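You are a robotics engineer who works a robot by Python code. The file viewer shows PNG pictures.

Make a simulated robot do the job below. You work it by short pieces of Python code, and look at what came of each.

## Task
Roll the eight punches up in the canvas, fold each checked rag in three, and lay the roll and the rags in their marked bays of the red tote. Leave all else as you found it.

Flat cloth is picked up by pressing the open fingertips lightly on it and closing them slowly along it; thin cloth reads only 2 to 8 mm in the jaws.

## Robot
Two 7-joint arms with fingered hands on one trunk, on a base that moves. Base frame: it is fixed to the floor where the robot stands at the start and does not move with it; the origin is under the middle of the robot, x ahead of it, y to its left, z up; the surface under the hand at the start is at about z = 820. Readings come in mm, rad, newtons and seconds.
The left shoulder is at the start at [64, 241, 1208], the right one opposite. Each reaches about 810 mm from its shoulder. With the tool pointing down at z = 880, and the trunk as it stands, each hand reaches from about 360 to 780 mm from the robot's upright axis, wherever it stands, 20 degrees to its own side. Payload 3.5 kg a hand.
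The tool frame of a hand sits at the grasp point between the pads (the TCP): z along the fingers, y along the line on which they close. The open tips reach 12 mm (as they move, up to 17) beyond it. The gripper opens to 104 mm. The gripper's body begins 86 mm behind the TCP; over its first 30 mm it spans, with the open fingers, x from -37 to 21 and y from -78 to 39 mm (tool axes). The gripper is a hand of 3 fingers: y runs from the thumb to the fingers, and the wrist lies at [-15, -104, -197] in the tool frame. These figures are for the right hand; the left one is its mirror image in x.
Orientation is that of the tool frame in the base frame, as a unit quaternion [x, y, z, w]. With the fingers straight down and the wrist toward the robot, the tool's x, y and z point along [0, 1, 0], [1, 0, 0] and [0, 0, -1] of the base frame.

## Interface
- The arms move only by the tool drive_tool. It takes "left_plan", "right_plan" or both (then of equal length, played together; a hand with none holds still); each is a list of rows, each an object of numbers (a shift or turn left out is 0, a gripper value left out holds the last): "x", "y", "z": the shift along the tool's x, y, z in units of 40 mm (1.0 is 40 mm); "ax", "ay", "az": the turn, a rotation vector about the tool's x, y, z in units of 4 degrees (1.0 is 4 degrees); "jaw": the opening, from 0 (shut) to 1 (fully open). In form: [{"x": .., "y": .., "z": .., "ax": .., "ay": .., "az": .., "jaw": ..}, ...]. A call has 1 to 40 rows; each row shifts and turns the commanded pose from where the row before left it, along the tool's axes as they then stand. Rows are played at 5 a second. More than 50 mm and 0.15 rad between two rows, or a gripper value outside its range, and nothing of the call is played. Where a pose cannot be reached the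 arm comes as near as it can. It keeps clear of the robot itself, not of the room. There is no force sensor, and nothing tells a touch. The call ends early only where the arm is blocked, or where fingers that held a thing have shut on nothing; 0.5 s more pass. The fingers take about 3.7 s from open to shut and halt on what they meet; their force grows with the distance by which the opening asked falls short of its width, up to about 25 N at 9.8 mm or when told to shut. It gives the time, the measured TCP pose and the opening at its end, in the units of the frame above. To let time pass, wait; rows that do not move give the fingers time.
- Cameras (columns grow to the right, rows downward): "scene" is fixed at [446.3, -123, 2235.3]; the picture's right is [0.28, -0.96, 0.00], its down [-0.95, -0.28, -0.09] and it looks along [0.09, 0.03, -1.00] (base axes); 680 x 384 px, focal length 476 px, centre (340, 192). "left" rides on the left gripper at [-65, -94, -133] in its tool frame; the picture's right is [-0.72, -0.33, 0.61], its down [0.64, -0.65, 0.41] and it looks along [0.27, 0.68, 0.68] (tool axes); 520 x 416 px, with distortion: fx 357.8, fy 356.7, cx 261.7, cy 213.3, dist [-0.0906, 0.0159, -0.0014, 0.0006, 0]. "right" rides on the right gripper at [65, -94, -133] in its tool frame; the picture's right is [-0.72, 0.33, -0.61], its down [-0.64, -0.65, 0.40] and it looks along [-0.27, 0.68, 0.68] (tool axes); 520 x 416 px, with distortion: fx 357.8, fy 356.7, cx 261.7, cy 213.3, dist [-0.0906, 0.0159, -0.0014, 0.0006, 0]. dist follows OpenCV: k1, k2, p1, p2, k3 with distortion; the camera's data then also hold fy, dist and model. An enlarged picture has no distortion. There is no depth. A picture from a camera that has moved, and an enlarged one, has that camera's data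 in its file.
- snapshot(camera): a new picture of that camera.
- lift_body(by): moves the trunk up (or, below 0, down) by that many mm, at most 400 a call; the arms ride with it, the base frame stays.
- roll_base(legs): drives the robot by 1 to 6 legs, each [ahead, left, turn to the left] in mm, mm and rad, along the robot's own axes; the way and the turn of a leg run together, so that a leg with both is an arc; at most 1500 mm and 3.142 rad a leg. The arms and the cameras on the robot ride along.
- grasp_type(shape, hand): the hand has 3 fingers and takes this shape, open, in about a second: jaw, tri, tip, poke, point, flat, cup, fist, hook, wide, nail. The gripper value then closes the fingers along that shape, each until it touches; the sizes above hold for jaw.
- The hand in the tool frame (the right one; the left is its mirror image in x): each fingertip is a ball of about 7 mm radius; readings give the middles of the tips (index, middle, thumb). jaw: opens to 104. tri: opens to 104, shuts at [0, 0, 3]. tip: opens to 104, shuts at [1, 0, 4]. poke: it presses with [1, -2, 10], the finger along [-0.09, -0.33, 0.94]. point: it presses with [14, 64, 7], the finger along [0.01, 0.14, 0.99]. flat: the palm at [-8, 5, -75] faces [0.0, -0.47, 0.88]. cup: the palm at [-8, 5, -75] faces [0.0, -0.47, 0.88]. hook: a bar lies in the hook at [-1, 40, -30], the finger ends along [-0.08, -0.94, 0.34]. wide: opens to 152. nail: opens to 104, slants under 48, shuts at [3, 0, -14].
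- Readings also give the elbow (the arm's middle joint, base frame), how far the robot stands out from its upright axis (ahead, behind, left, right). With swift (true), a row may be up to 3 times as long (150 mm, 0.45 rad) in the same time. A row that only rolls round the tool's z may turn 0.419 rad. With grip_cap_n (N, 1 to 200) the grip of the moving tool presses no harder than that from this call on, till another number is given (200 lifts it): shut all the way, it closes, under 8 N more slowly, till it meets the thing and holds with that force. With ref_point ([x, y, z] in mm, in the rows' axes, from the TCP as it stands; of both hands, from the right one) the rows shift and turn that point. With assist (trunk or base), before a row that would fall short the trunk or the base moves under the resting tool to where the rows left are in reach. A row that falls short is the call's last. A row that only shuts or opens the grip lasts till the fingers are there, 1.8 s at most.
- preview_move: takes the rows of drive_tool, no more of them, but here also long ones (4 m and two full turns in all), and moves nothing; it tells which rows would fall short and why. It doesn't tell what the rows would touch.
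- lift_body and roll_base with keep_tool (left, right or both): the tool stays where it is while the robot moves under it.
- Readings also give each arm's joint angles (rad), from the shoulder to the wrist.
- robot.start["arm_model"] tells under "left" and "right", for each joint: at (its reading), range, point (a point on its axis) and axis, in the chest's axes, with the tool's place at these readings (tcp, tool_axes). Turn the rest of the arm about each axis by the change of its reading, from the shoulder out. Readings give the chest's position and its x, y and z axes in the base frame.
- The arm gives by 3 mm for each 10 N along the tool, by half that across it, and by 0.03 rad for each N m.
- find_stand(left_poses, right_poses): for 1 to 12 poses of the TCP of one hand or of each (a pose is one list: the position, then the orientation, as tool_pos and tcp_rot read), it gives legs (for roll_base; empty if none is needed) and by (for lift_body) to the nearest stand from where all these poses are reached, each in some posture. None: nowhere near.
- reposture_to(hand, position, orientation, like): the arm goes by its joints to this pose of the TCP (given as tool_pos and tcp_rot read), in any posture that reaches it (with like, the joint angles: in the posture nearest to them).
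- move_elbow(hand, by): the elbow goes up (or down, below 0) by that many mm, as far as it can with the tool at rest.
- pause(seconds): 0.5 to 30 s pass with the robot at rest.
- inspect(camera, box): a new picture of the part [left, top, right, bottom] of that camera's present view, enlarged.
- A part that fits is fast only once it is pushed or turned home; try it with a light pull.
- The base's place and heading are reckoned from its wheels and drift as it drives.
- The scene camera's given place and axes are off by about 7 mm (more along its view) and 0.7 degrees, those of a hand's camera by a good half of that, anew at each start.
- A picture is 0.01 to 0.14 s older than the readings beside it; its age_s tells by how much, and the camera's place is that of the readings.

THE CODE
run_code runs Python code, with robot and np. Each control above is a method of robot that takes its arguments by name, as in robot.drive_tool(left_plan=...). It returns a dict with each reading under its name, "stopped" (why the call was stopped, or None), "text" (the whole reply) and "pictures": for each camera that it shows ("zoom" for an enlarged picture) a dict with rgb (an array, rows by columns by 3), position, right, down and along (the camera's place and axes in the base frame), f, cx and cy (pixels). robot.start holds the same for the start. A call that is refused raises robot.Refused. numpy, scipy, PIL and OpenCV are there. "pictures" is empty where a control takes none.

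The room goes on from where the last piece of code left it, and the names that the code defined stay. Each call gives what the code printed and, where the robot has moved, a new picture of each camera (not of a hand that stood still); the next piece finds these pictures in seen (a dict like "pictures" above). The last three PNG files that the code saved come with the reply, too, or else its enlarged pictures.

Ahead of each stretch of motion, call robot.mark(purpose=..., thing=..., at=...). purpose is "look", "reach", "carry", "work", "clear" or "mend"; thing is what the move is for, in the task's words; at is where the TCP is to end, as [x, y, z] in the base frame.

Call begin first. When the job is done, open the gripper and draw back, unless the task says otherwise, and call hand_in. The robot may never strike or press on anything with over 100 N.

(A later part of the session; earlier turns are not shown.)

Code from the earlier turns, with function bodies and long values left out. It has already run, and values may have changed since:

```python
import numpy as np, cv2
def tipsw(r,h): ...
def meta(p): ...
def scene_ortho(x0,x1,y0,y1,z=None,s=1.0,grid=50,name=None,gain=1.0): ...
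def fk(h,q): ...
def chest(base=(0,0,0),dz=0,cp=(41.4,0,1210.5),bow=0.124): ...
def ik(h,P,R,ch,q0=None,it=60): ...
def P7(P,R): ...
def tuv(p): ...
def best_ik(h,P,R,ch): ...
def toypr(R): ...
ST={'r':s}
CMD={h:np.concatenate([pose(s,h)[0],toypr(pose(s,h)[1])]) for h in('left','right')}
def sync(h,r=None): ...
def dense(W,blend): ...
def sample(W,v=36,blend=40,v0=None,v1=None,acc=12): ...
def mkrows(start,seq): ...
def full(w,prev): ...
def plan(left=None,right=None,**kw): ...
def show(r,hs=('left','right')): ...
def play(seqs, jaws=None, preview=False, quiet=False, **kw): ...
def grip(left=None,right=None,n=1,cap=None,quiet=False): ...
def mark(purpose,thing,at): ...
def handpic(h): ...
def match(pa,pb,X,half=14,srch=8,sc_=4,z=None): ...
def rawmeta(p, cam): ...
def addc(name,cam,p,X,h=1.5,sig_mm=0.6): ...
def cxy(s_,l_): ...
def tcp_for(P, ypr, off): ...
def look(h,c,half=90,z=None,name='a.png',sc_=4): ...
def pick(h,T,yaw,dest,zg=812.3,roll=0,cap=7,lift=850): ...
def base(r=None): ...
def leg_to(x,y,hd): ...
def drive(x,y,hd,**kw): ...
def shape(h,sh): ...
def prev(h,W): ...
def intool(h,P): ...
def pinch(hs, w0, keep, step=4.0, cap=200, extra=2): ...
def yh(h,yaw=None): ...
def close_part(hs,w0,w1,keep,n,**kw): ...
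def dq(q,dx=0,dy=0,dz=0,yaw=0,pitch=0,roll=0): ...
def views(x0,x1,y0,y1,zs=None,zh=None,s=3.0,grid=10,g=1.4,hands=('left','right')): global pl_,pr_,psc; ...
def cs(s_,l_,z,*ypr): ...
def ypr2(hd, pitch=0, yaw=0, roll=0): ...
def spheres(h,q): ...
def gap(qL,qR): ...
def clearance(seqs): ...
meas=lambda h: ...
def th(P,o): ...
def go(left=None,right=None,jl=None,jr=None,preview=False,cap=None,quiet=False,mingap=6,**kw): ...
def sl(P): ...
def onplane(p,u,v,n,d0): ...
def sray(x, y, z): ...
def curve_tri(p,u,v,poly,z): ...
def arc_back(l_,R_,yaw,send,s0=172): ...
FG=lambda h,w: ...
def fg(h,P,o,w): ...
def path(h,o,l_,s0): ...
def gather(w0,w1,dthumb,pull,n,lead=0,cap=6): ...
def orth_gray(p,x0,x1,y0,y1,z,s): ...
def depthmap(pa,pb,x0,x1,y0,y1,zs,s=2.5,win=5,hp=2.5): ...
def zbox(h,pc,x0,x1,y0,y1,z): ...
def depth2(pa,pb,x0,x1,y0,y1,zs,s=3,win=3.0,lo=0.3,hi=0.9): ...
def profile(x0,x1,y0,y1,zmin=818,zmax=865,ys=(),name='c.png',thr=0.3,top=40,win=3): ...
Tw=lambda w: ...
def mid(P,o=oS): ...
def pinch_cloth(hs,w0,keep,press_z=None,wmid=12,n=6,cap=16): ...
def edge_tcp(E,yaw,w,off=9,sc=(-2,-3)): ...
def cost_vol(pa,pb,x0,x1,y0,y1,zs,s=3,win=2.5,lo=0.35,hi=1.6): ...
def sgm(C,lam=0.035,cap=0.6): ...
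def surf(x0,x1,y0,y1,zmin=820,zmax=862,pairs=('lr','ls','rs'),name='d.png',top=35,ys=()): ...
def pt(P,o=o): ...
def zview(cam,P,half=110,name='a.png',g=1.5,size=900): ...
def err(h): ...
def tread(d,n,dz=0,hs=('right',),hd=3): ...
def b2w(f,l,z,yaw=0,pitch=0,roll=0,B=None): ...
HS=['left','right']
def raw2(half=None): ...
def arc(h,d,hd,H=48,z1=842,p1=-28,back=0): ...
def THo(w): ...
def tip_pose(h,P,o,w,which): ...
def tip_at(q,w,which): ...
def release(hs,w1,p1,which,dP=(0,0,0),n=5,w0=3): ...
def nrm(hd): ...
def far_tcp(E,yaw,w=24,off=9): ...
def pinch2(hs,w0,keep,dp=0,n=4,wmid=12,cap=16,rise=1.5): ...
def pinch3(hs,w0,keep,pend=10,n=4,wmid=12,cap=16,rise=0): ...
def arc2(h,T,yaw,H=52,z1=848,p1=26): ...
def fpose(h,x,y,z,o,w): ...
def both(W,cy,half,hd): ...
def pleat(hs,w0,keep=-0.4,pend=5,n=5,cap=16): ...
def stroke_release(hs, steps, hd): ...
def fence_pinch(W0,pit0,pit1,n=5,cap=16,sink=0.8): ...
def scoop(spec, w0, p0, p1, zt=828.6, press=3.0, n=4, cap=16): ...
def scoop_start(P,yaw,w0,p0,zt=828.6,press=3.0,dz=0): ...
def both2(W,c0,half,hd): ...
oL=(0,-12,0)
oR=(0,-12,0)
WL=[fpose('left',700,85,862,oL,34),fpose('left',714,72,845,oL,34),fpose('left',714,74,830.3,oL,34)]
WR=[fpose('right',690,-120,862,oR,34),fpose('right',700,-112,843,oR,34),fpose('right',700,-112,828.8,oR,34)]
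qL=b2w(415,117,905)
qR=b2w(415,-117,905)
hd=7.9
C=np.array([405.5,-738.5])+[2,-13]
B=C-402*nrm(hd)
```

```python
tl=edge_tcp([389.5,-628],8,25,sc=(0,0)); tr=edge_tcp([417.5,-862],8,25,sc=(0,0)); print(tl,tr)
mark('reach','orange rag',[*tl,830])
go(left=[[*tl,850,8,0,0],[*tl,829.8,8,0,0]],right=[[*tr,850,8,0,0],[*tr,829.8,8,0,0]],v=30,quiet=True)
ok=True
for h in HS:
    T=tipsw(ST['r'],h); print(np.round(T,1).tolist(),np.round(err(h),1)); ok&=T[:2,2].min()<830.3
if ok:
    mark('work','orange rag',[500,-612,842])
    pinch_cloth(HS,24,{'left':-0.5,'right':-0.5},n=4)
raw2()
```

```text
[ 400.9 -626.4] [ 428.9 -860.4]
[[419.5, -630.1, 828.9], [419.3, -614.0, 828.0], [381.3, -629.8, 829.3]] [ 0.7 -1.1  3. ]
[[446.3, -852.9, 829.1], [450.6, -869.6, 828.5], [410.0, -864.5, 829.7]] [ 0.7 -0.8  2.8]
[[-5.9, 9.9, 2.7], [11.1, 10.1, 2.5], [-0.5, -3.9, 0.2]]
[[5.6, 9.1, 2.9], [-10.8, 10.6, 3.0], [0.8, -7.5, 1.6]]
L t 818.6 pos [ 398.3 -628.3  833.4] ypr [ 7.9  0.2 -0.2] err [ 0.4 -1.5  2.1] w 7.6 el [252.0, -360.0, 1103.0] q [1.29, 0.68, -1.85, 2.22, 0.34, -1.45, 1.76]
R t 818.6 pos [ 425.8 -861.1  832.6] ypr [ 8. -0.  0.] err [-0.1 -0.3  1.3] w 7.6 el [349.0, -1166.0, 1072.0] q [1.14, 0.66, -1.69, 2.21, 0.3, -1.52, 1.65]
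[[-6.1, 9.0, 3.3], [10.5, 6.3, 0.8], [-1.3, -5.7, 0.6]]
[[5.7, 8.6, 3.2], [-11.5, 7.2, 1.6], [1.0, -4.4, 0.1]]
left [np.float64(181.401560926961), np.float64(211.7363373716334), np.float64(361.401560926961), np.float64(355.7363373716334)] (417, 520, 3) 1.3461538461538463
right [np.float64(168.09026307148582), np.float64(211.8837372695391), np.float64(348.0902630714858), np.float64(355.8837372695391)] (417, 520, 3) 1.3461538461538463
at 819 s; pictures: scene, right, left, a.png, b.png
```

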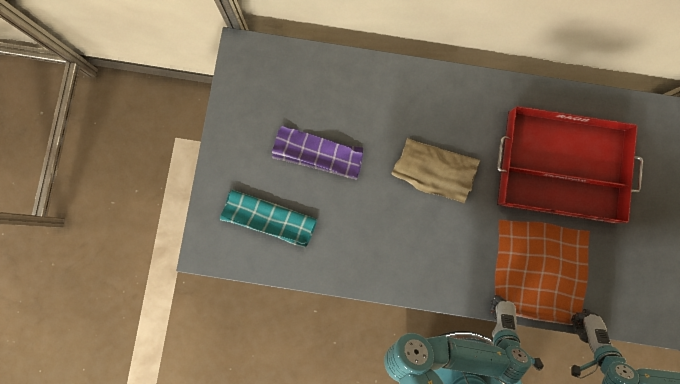

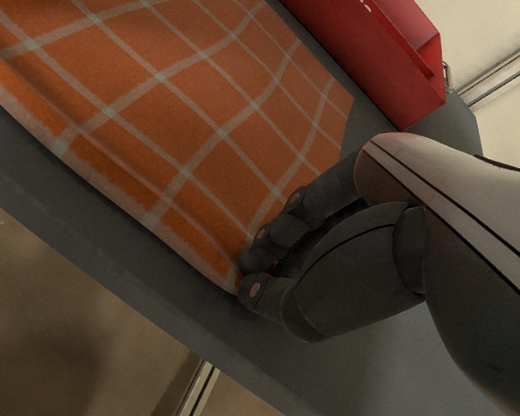

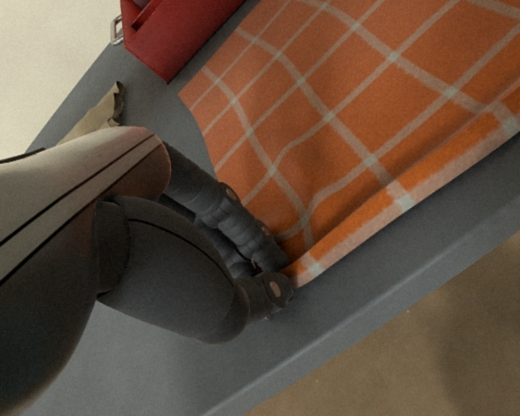

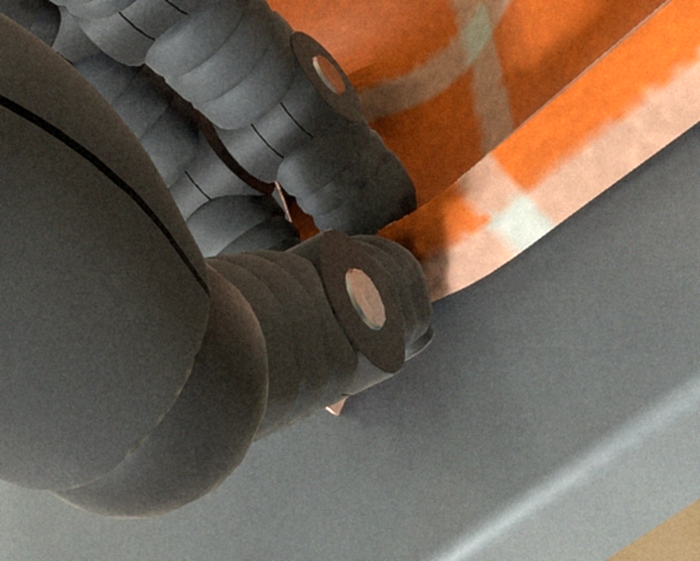

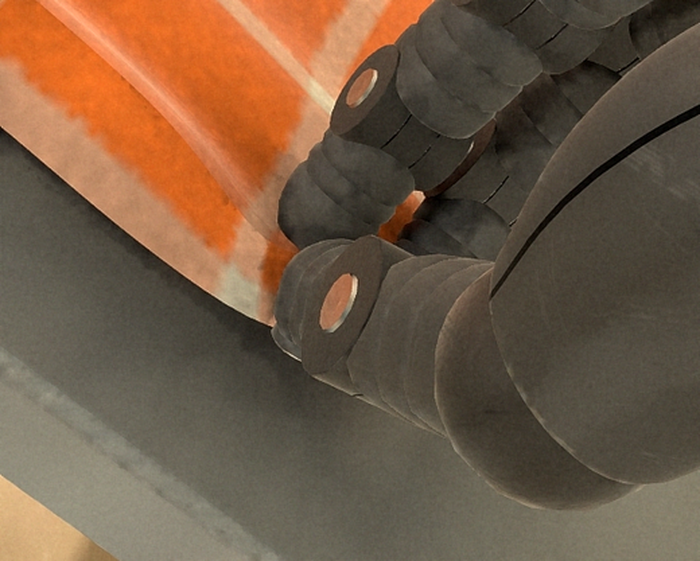

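```python
c0=(CMD['left'][:2]+CMD['right'][:2])/2; half=np.linalg.norm(CMD['left'][:2]-CMD['right'][:2])/2; print(c0,half)
def hz(h): return 820.4+h+9
WL,WR=both2([(-14,hz(12),0),(-44,hz(17),0),(-25,hz(60),0),(50,hz(112),-4),(140,hz(130),-8),(212,hz(102),-8),(266,hz(56),-4)],c0,half-0.5,8)
mark('work','orange rag',WL[-1])
go(left=WL,right=WR,v=26,blend=18)
views(480,780,-940,-520,s=2,grid=20)
```

```text
[ 411.9 -743.8] 117.83462988442744
L t 822.7 pos [ 658.8 -591.4  885.3] ypr [ 8.  -4.1  0.2] err [-0.2 -0.8 -0.1] w 5.6 el [326.0, -458.0, 1142.0] q [1.47, 0.29, -1.57, 1.02, 0.97, -1.0, 0.91]
R t 822.7 pos [ 691.4 -823.9  885.4] ypr [ 8.2 -4.3  0.1] err [-0.3 -0.9  0. ] w 1.2 el [404.0, -1044.0, 1123.0] q [1.39, 0.26, -1.4, 1.0, 0.86, -1.07, 0.84]
[ 585.2 -667.2 1024.1] [ 595.6 -769.9 1029.5]
at 823 s; pictures: scene, right, left, c.png, a.png, b.png
```

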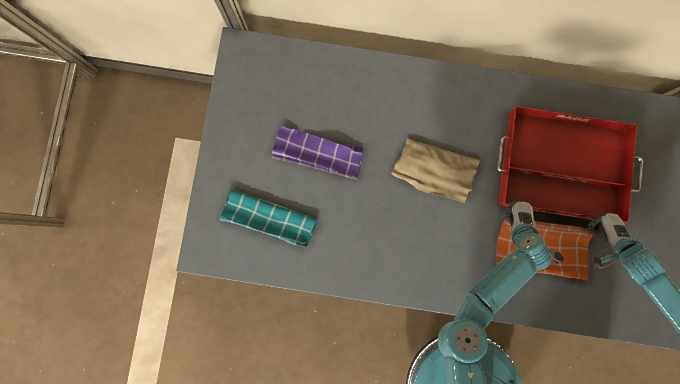

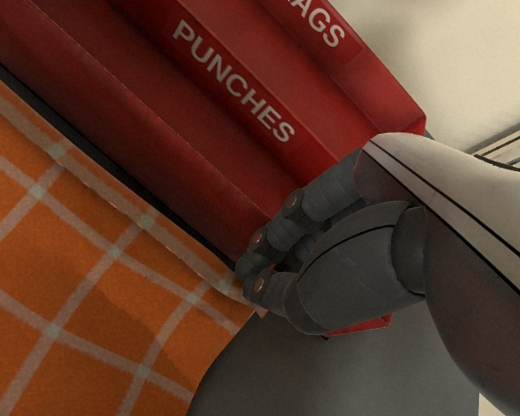

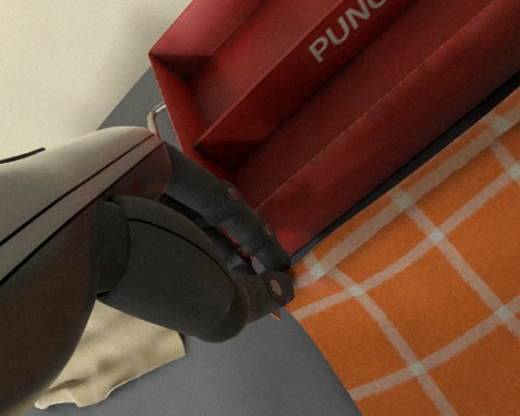

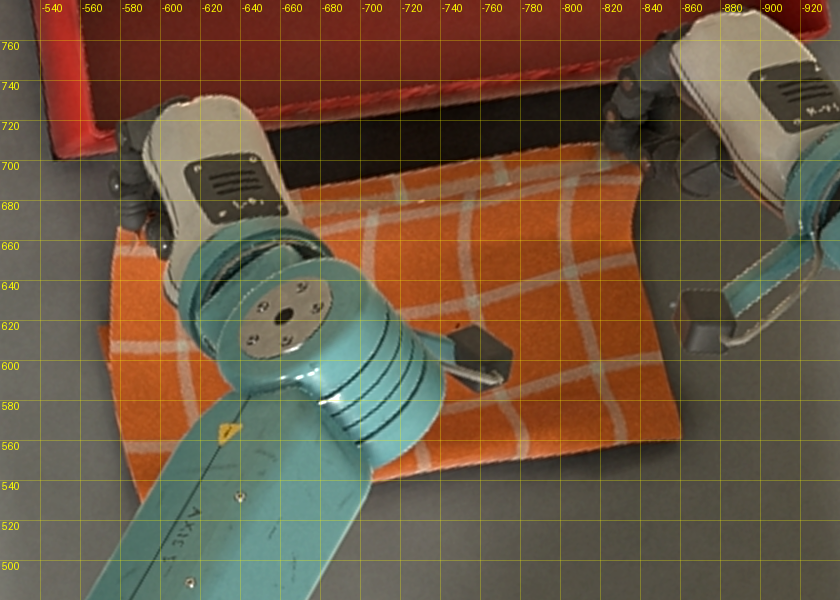

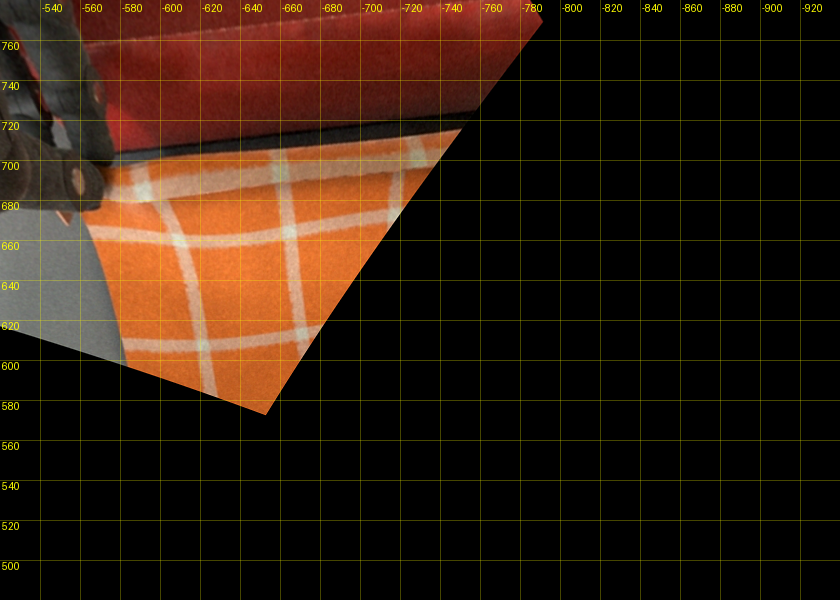

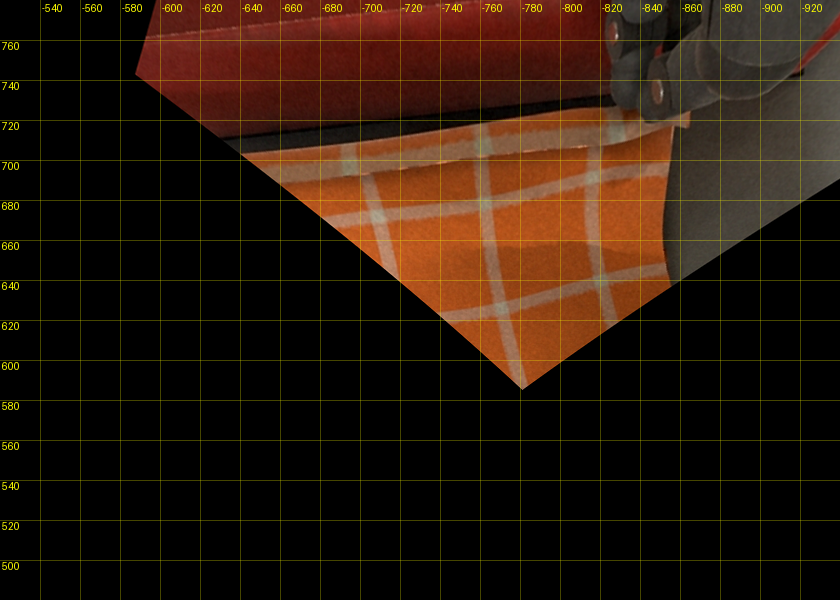

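```python
c1=c0+6*np.array([np.sin(np.radians(8)),-np.cos(np.radians(8))])
WL,WR=both2([(240,hz(60),8),(198,hz(50),20),(168,hz(26),20),(156,hz(11),12)],c1,half-0.5,8)
mark('work','orange rag',WL[-1])
go(left=WL,right=WR,v=20,blend=20)
views(460,760,-940,-520,s=2,grid=20,zs=828,zh=828)
```

```text
L t 825.5 pos [ 551.  -612.8  841.2] ypr [ 8.1 11.9  0.1] err [ 0.1 -0.9  0.8] w 5.2 el [274.0, -388.0, 1098.0] q [1.29, 0.56, -1.71, 1.76, 0.26, -1.18, 1.6]
R t 825.5 pos [ 583.1 -845.1  840.4] ypr [ 8.1 12.  -0. ] err [-0.5 -0.9  0. ] w 1.4 el [362.0, -1141.0, 1072.0] q [1.16, 0.58, -1.54, 1.76, 0.21, -1.2, 1.47]
[ 442.5 -693.3  951.2] [ 451.  -795.7  954.2]
at 826 s; pictures: scene, right, left, c.png, a.png, b.png
```

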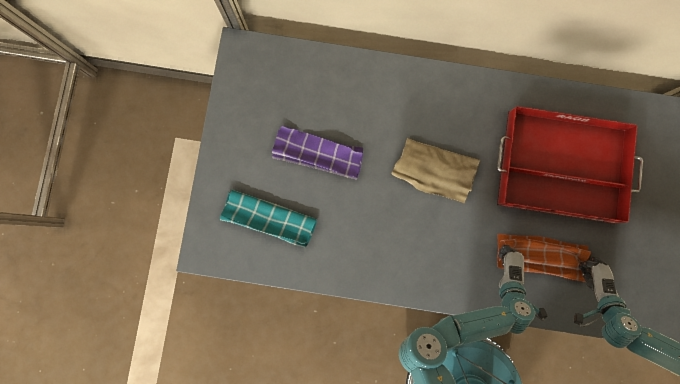

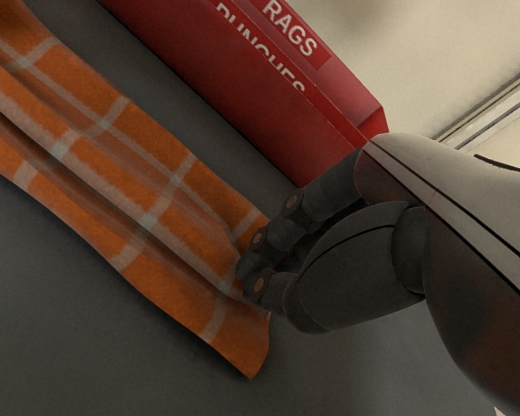

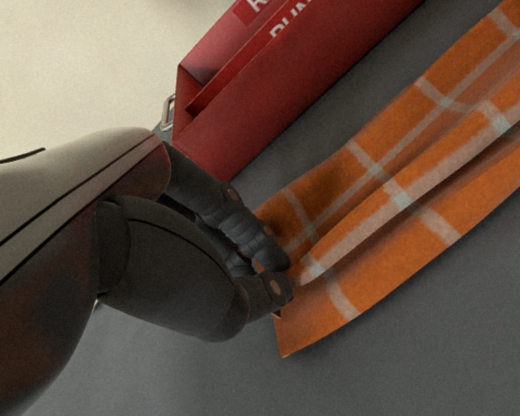

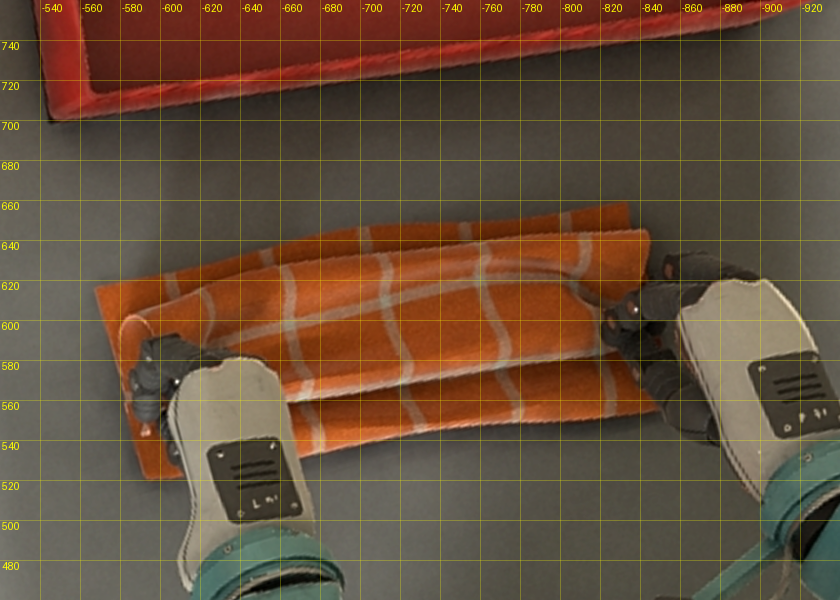

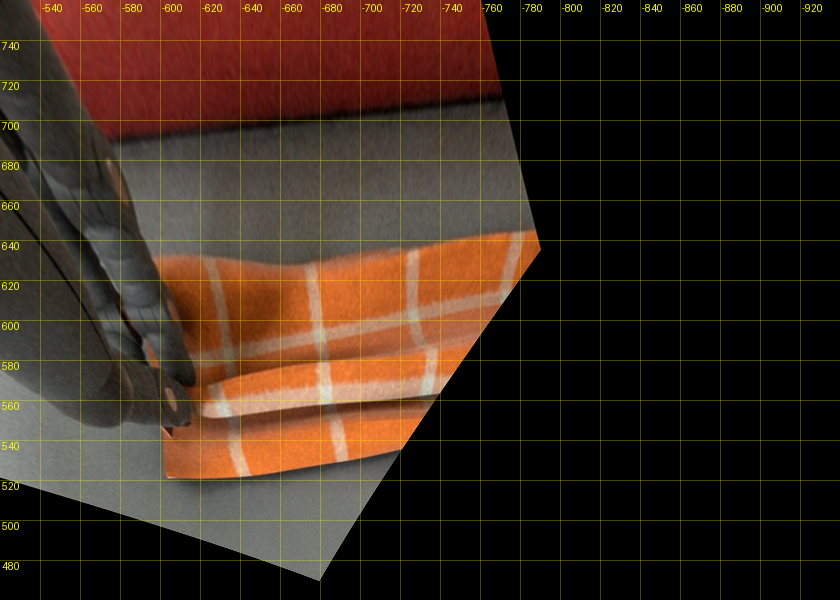

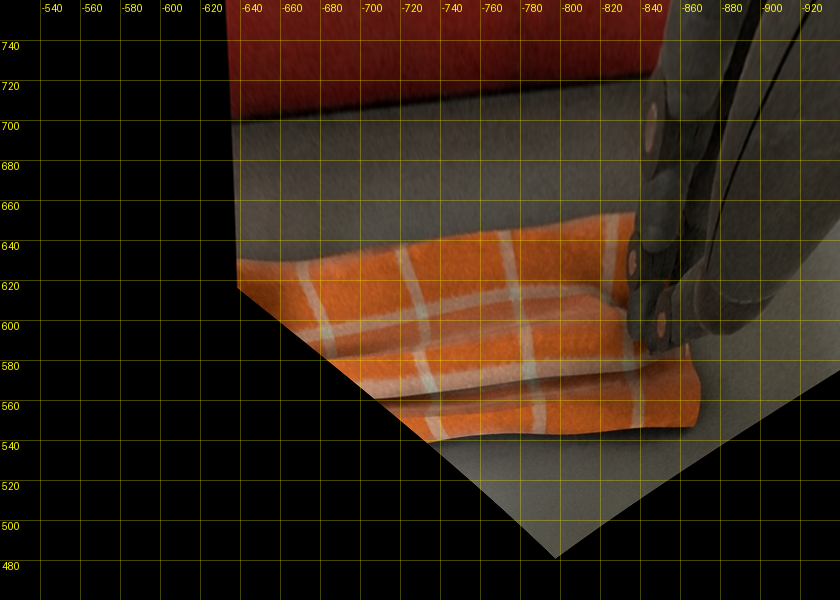

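```python
mark('clear','orange rag',b2w(450,117,900))
release(HS,34,0,'f',dP=(-10,-1.4,1),n=5)
go(left=[dq(CMD['left'],-14,-2,8),b2w(450,117,900)],right=[dq(CMD['right'],-14,-2,8),b2w(450,-117,900)],v=28,blend=15)
views(460,760,-940,-520,s=2,grid=20,zs=828,zh=828)
```

```text
L t 827.2 pos [ 526.1 -616.1  843.7] ypr [ 8.2  0.2 -0. ] err [ 0.  -0.8  0.5] w 32.8 el [278.0, -385.0, 1112.0] q [1.34, 0.57, -1.67, 1.77, 0.55, -1.21, 1.46]
R t 827.2 pos [ 558.7 -848.6  843.1] ypr [8.1 0.  0.2] err [-0.1 -0.9 -0.1] w 33.2 el [369.0, -1141.0, 1085.0] q [1.21, 0.58, -1.5, 1.77, 0.5, -1.25, 1.34]
[[551.0, -618.0, 840.0], [548.0, -602.0, 840.0], [502.0, -619.0, 840.0]]
[[582.0, -840.0, 839.0], [584.0, -856.0, 840.0], [534.0, -852.0, 840.0]]
L t 829.0 pos [ 443.8 -627.   899.9] ypr [ 8.2  0.3 -0. ] err [-0.1 -0.7 -0.1] w 32.8 el [264.0, -359.0, 1133.0] q [1.4, 0.68, -1.67, 2.18, 0.56, -1.48, 1.61]
R t 829.0 pos [ 476.4 -858.6  900. ] ypr [8.1 0.  0.2] err [ 0.  -0.6  0. ] w 33.4 el [362.0, -1168.0, 1100.0] q [1.23, 0.68, -1.49, 2.18, 0.52, -1.53, 1.48]
[ 360.1 -703.7 1032.1] [ 370.2 -806.1 1037.6]
at 829 s; pictures: scene, right, left, c.png, a.png, b.png
```

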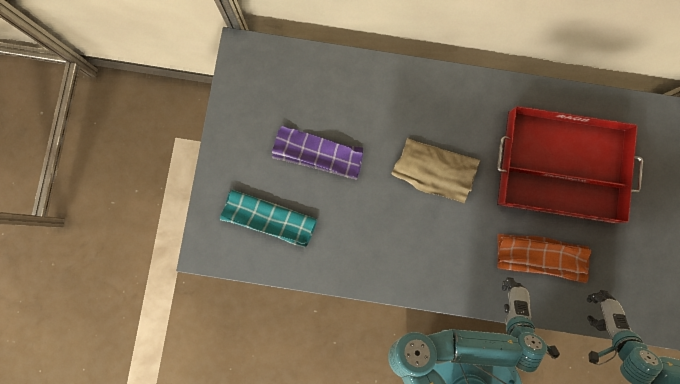

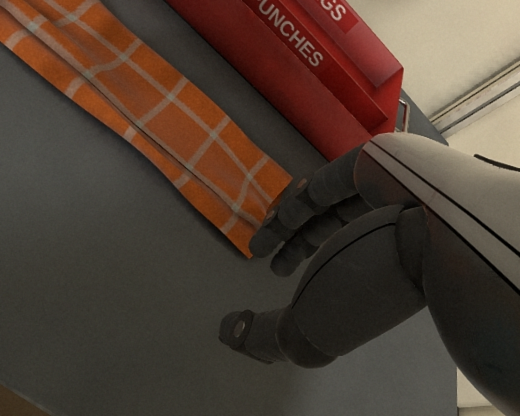

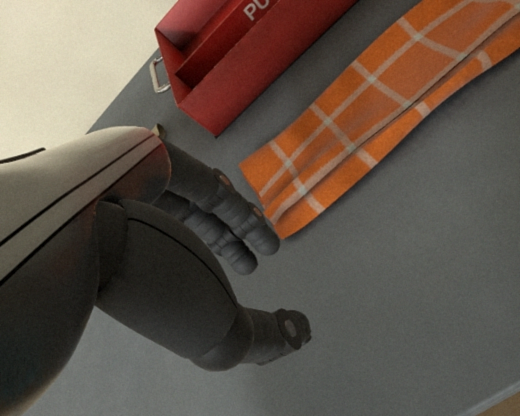

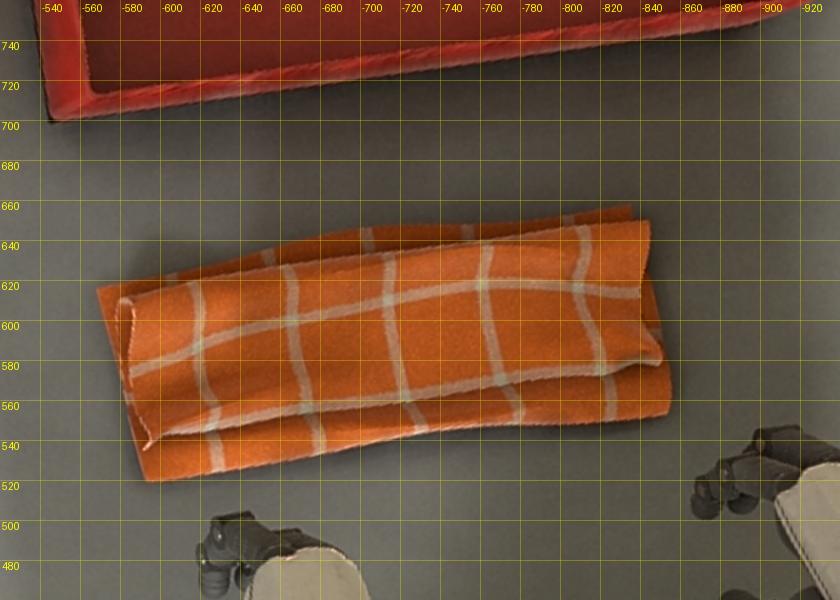

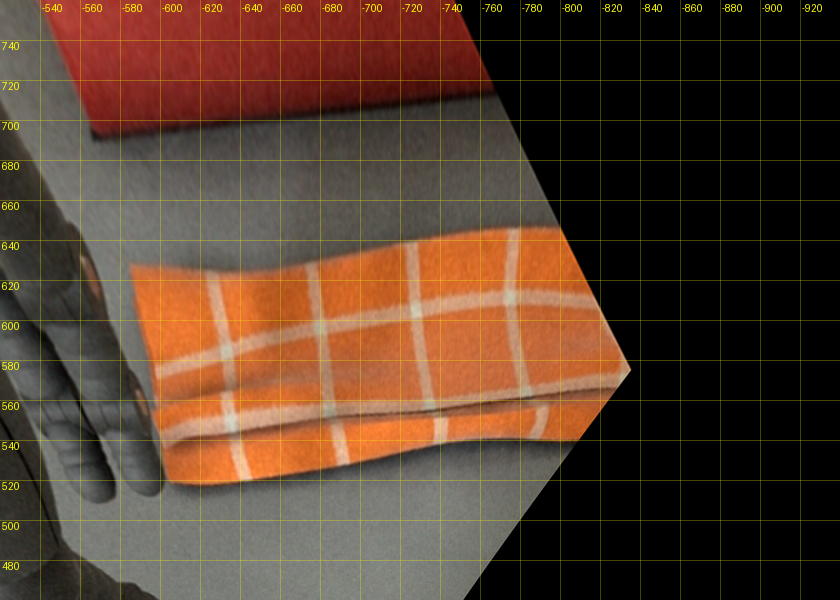

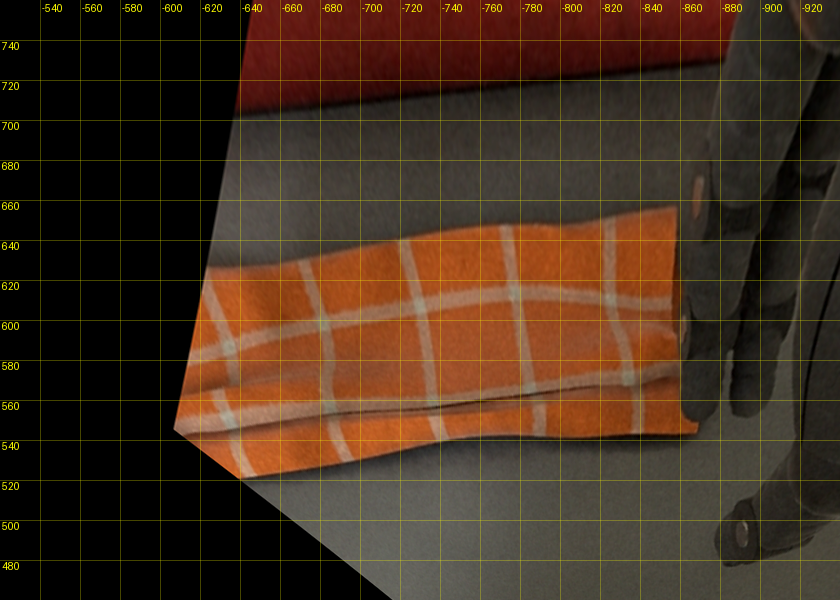

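```python
tl=[565,-619]; tr=[595,-833]
mark('reach','orange rag',[*tl,832])
go(left=[[*(np.array(tl)-[25,3]),880,8,0,0],[*tl,858,8,0.5,0],[*tl,831.6,8,0.5,0]],right=[[*(np.array(tr)-[25,3]),880,8,0,0],[*tr,858,8,0,0],[*tr,831.6,8,0,0]],jl=50,jr=50,v=26,blend=18,quiet=True)
for h in HS: print(np.round(tipsw(ST['r'],h),1).tolist(),np.round(err(h),1))
raw2(120)
```

```text
[[598.7, -621.2, 831.1], [595.5, -604.2, 831.4], [534.3, -623.8, 831.8]] [ 0.9 -1.   3.2]
[[626.8, -822.4, 830.8], [628.8, -839.6, 831.9], [562.3, -837.5, 831.1]] [ 0.7 -0.1  2.9]
left [np.float64(151.2263554263551), np.float64(187.85391911279316), np.float64(391.2263554263551), np.float64(379.85391911279316)] (417, 520, 3) 1.3461538461538463
right [np.float64(138.22119801090946), np.float64(188.14259763594703), np.float64(378.22119801090946), np.float64(380.142597635947)] (417, 520, 3) 1.3461538461538463
at 831 s; pictures: scene, right, left, a.png, b.png
```

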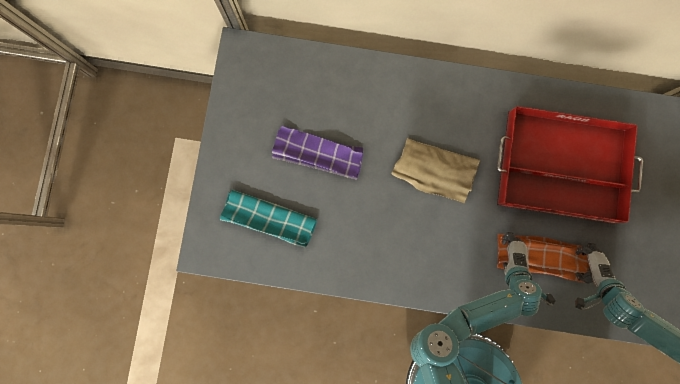

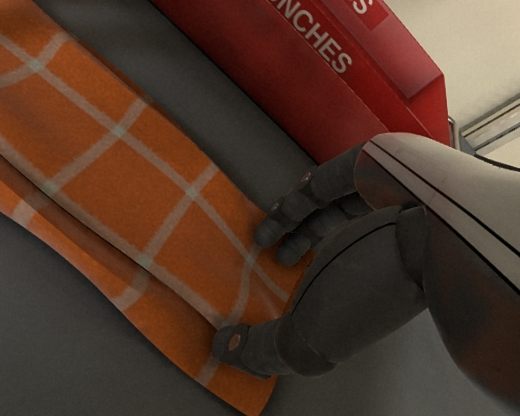

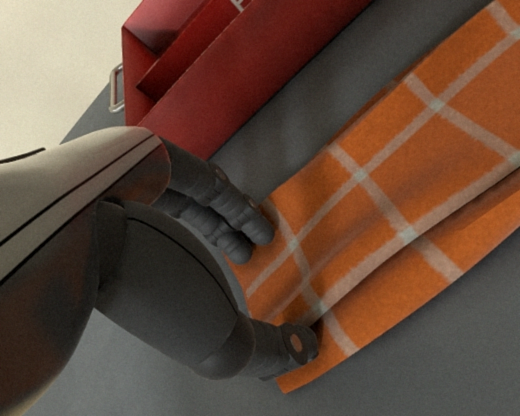

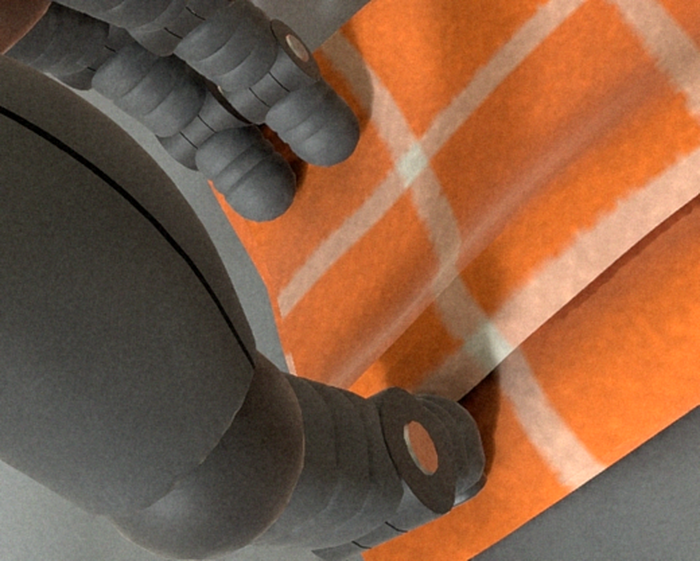

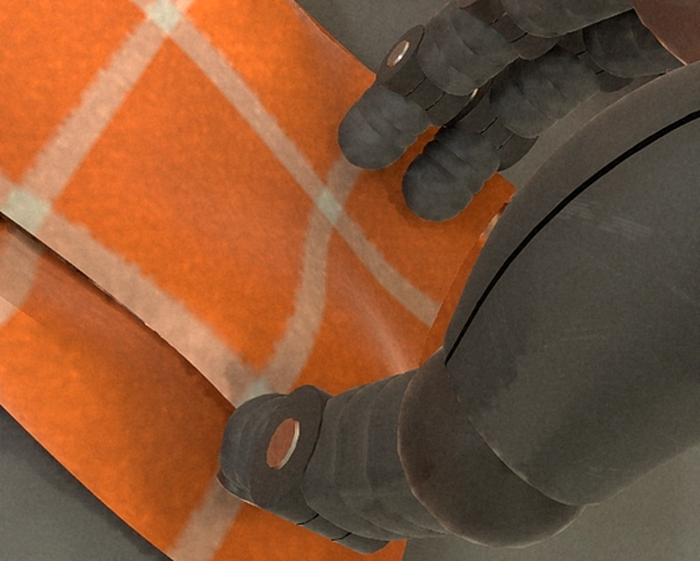

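```python
pleat(HS,50,keep=0,pend=3,n=8)
for h in HS: print(ST['r'][h+'_fingertips'])
raw2(120)
```

```text
mid [830.7 830.9 832.4] [ 0.2 -1.4  2. ]
mid [830.8 831.5 831.6] [-0.5 -0.4  1.3]
L t 834.5 pos [ 565.1 -620.2  833.4] ypr [7.9 3.6 0.2] err [ 0.1 -1.2  1.8] w 8.0 el [290.0, -407.0, 1107.0] q [1.33, 0.49, -1.69, 1.6, 0.5, -1.11, 1.45]
R t 834.5 pos [ 594.4 -833.3  833.2] ypr [ 7.8  2.9 -0.2] err [-0.6 -0.3  1.6] w 7.4 el [376.0, -1115.0, 1081.0] q [1.21, 0.49, -1.52, 1.59, 0.46, -1.17, 1.32]
[[-6.6, 9.8, 2.2], [11.5, 10.3, 2.6], [-0.9, -4.0, 1.1]]
[[5.7, 9.1, 2.9], [-11.0, 9.2, 1.5], [0.6, -4.3, 1.4]]
left [np.float64(151.35144565307678), np.float64(187.6984315664015), np.float64(391.3514456530768), np.float64(379.6984315664015)] (417, 520, 3) 1.3461538461538463
right [np.float64(138.0650192353711), np.float64(188.33033952388536), np.float64(378.0650192353711), np.float64(380.33033952388536)] (417, 520, 3) 1.3461538461538463
at 835 s; pictures: scene, right, left, a.png, b.png
```

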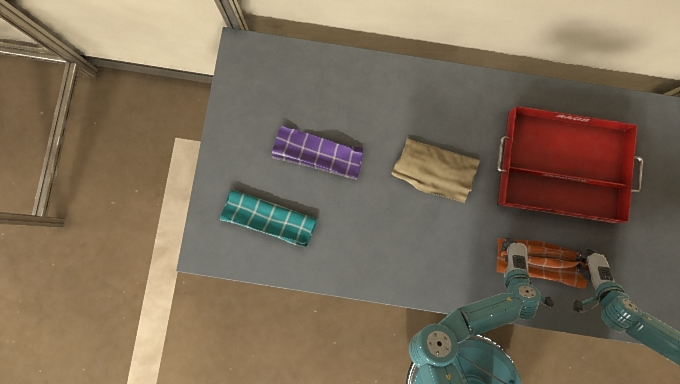

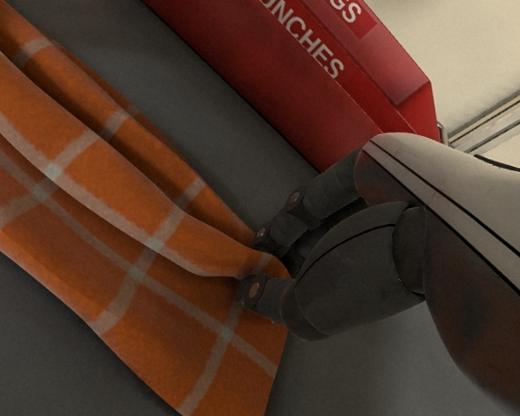

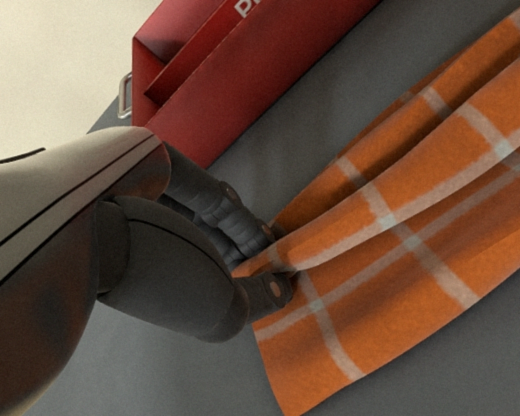

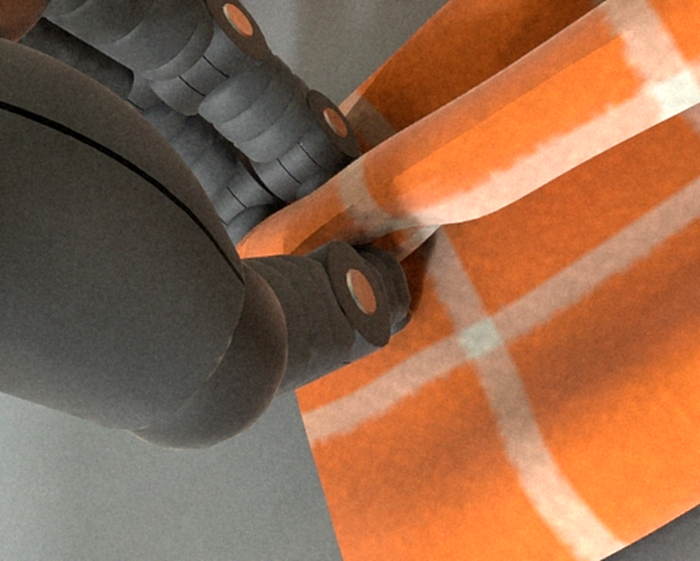

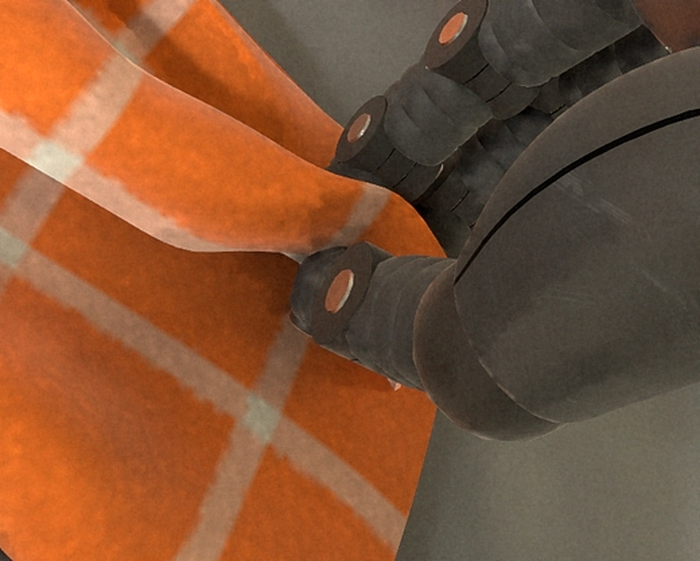

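```python
views(460,760,-940,-520,s=2,grid=20,zs=826,zh=826)
```

```text
[ 473.8 -698.   959.5] [ 481.6 -780.4  965. ]
at 836 s; pictures: c.png, a.png, b.png
```

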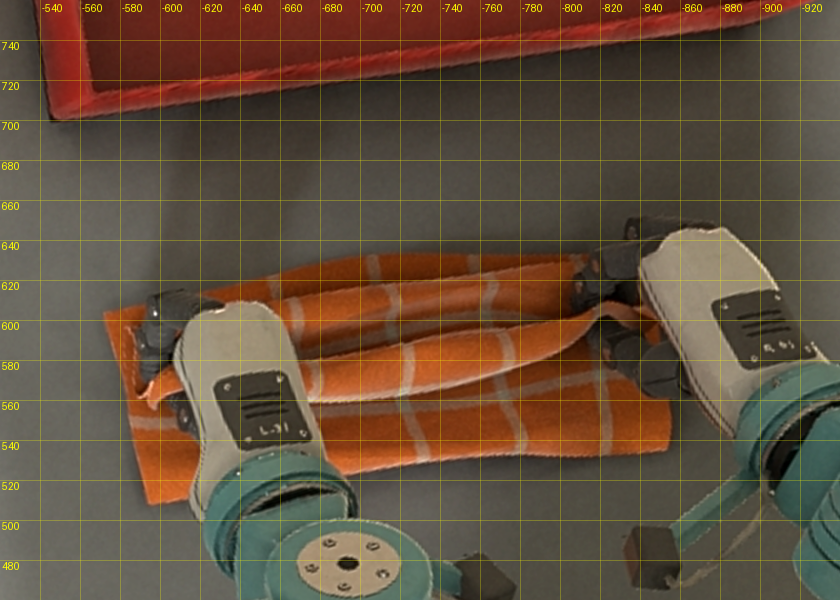

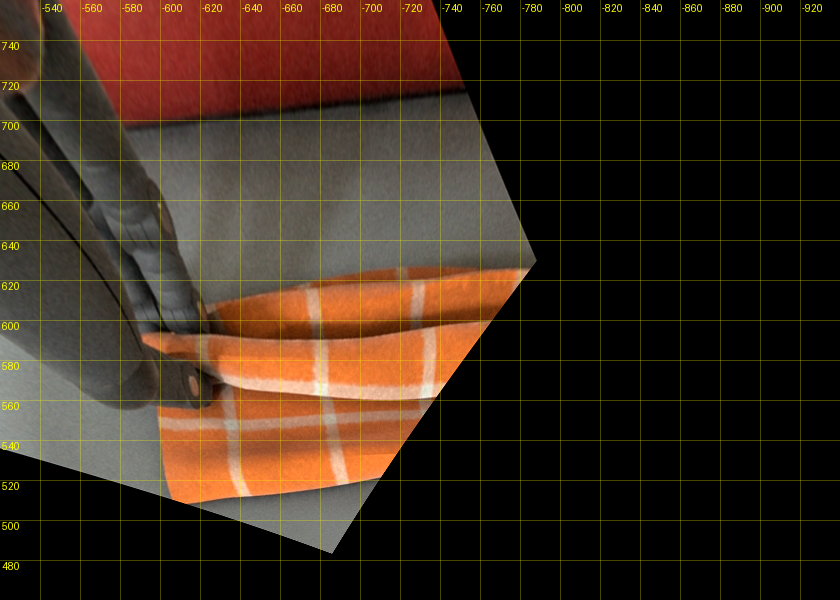

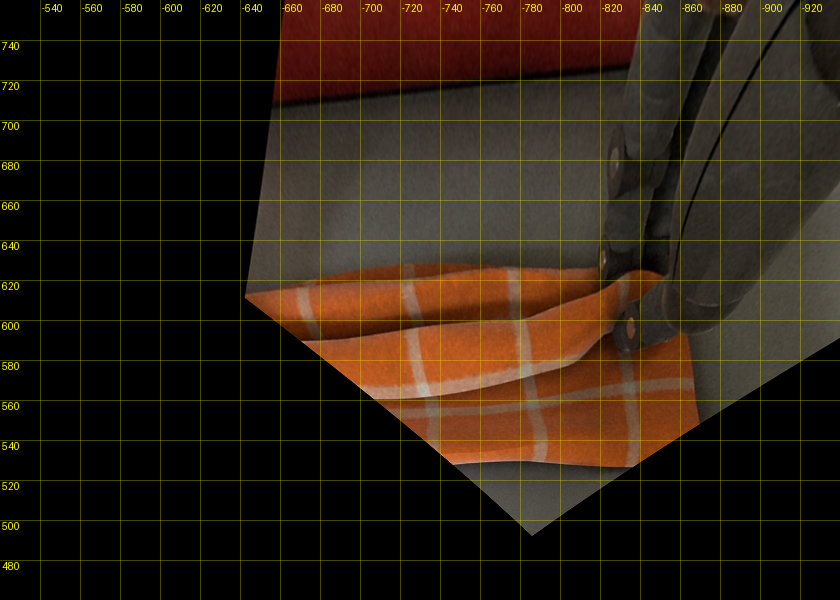

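```python
mark('mend','orange rag',[555,-620,860])
go(left=[dq(CMD['left'],10,1.4,9)],right=[dq(CMD['right'],10,1.4,9)],v=10,quiet=True)
release(HS,62,-4,'f',dP=(-6,-1,2),n=8)
go(left=[dq(CMD['left'],0,0,10),[553,-622,868,6,0,0]],right=[dq(CMD['right'],0,0,10),[578,-838,868,6,0,0]],jl={1:104},jr={1:104},v=14,blend=8,quiet=True)
robot.pause(seconds=0.8); ST['r']=robot.pause(seconds=0.5)
views(460,760,-940,-520,s=2,grid=20,zs=826,zh=826)
```

```text
L t 839.6 pos [ 540.3 -623.5  846. ] ypr [ 7.9 -4.  -0.1] err [-0.  -0.9  0.2] w 62.4 el [290.0, -400.0, 1117.0] q [1.36, 0.51, -1.65, 1.65, 0.68, -1.18, 1.36]
R t 839.6 pos [ 570.1 -836.9  845.7] ypr [ 7.8 -3.9  0.3] err [-0.2 -0.3  0. ] w 62.6 el [378.0, -1122.0, 1089.0] q [1.24, 0.52, -1.48, 1.66, 0.61, -1.25, 1.26]
[[577.0, -625.0, 839.0], [576.0, -607.0, 840.0], [501.0, -628.0, 846.0]]
[[608.0, -827.0, 839.0], [609.0, -843.0, 839.0], [532.0, -843.0, 845.0]]
[ 466.9 -695.8 1000.7] [ 473.6 -780.9 1005.7]
at 842 s; pictures: scene, right, left, c.png, a.png, b.png
```

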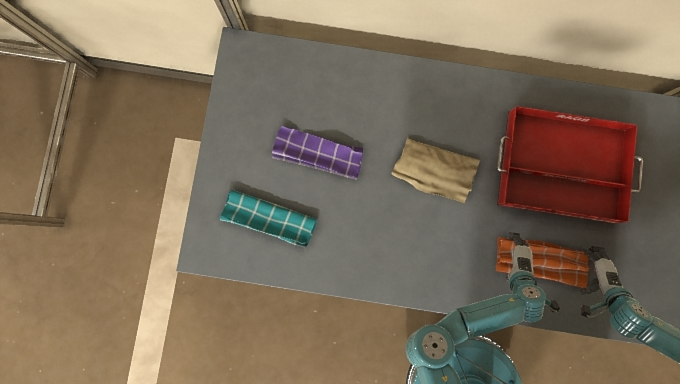

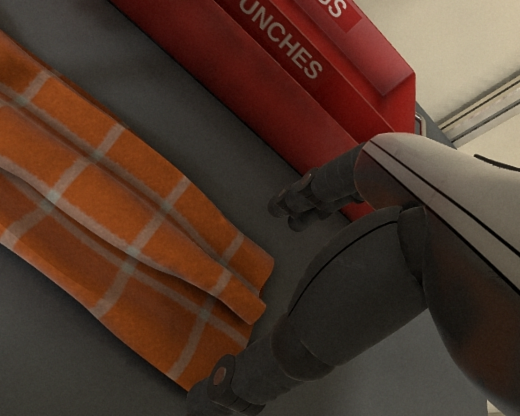

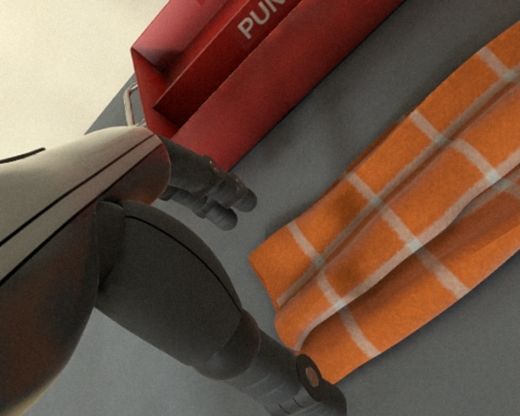

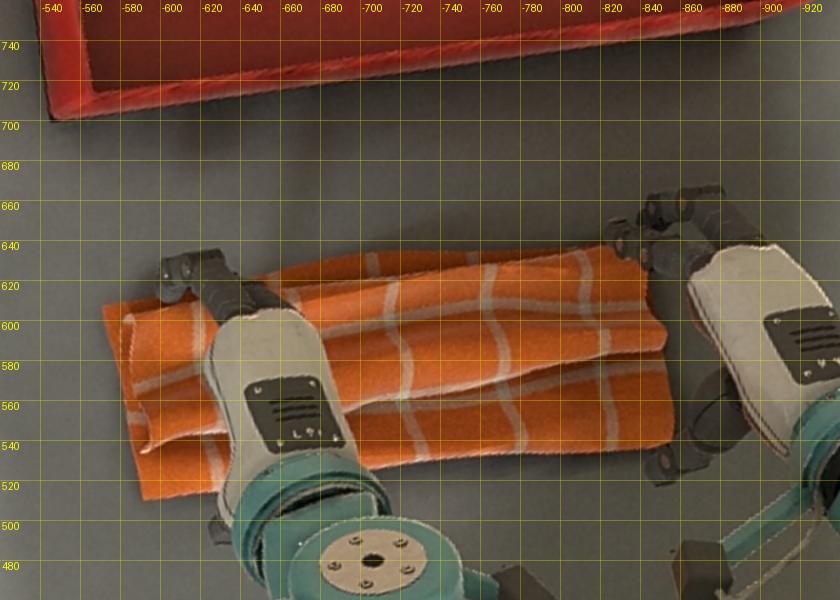

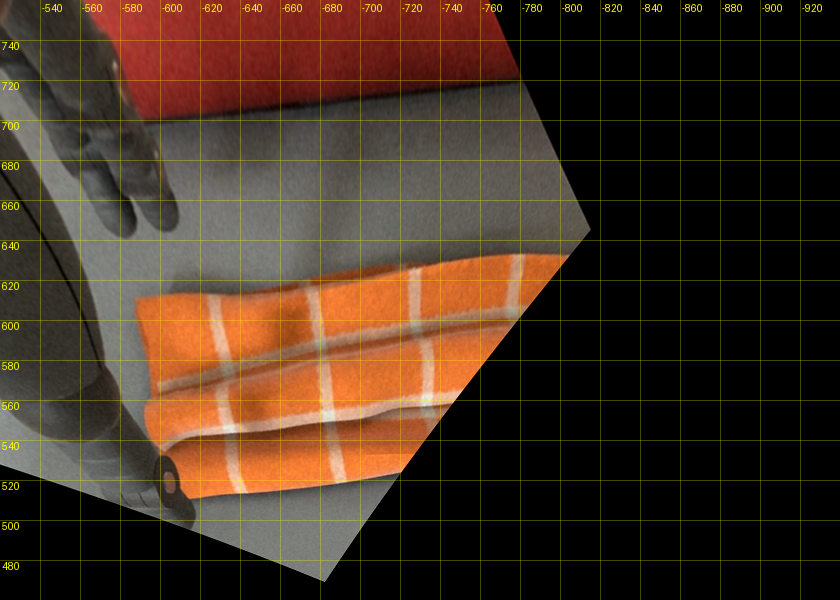

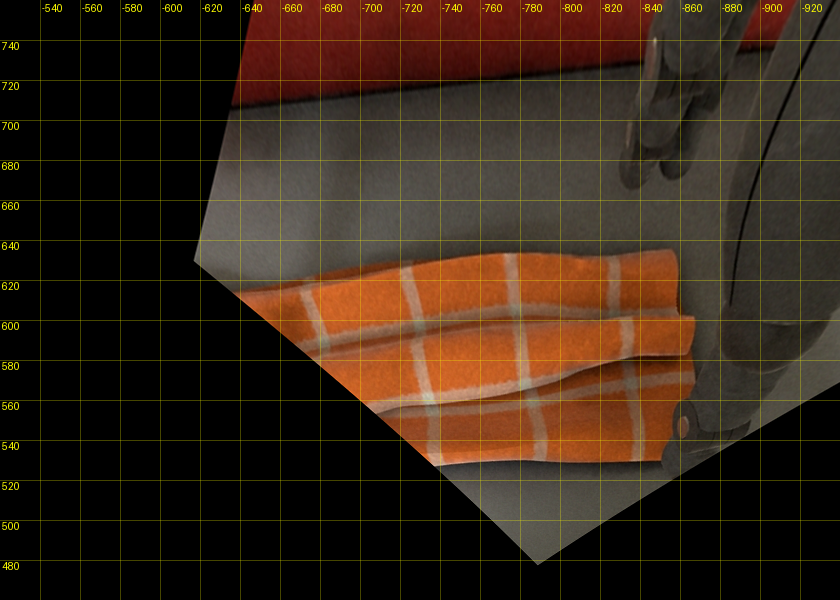

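```python
import inspect as _i
print(base(), CMD)
```

```text
[  14.5 -804.5    8. ] {'left': array([ 553., -622.,  868.,    6.,    0.,    0.]), 'right': array([ 578., -838.,  868.,    6.,    0.,    0.])}
at 842 s; pictures: none, as the robot has not moved
```

```python
views(480,680,-900,-560,zs=828,zh=826,s=2.6)
```

```text
[ 466.9 -695.8 1000.7] [ 473.6 -780.9 1005.7]
at 845 s; pictures: c.png, a.png, b.png
```

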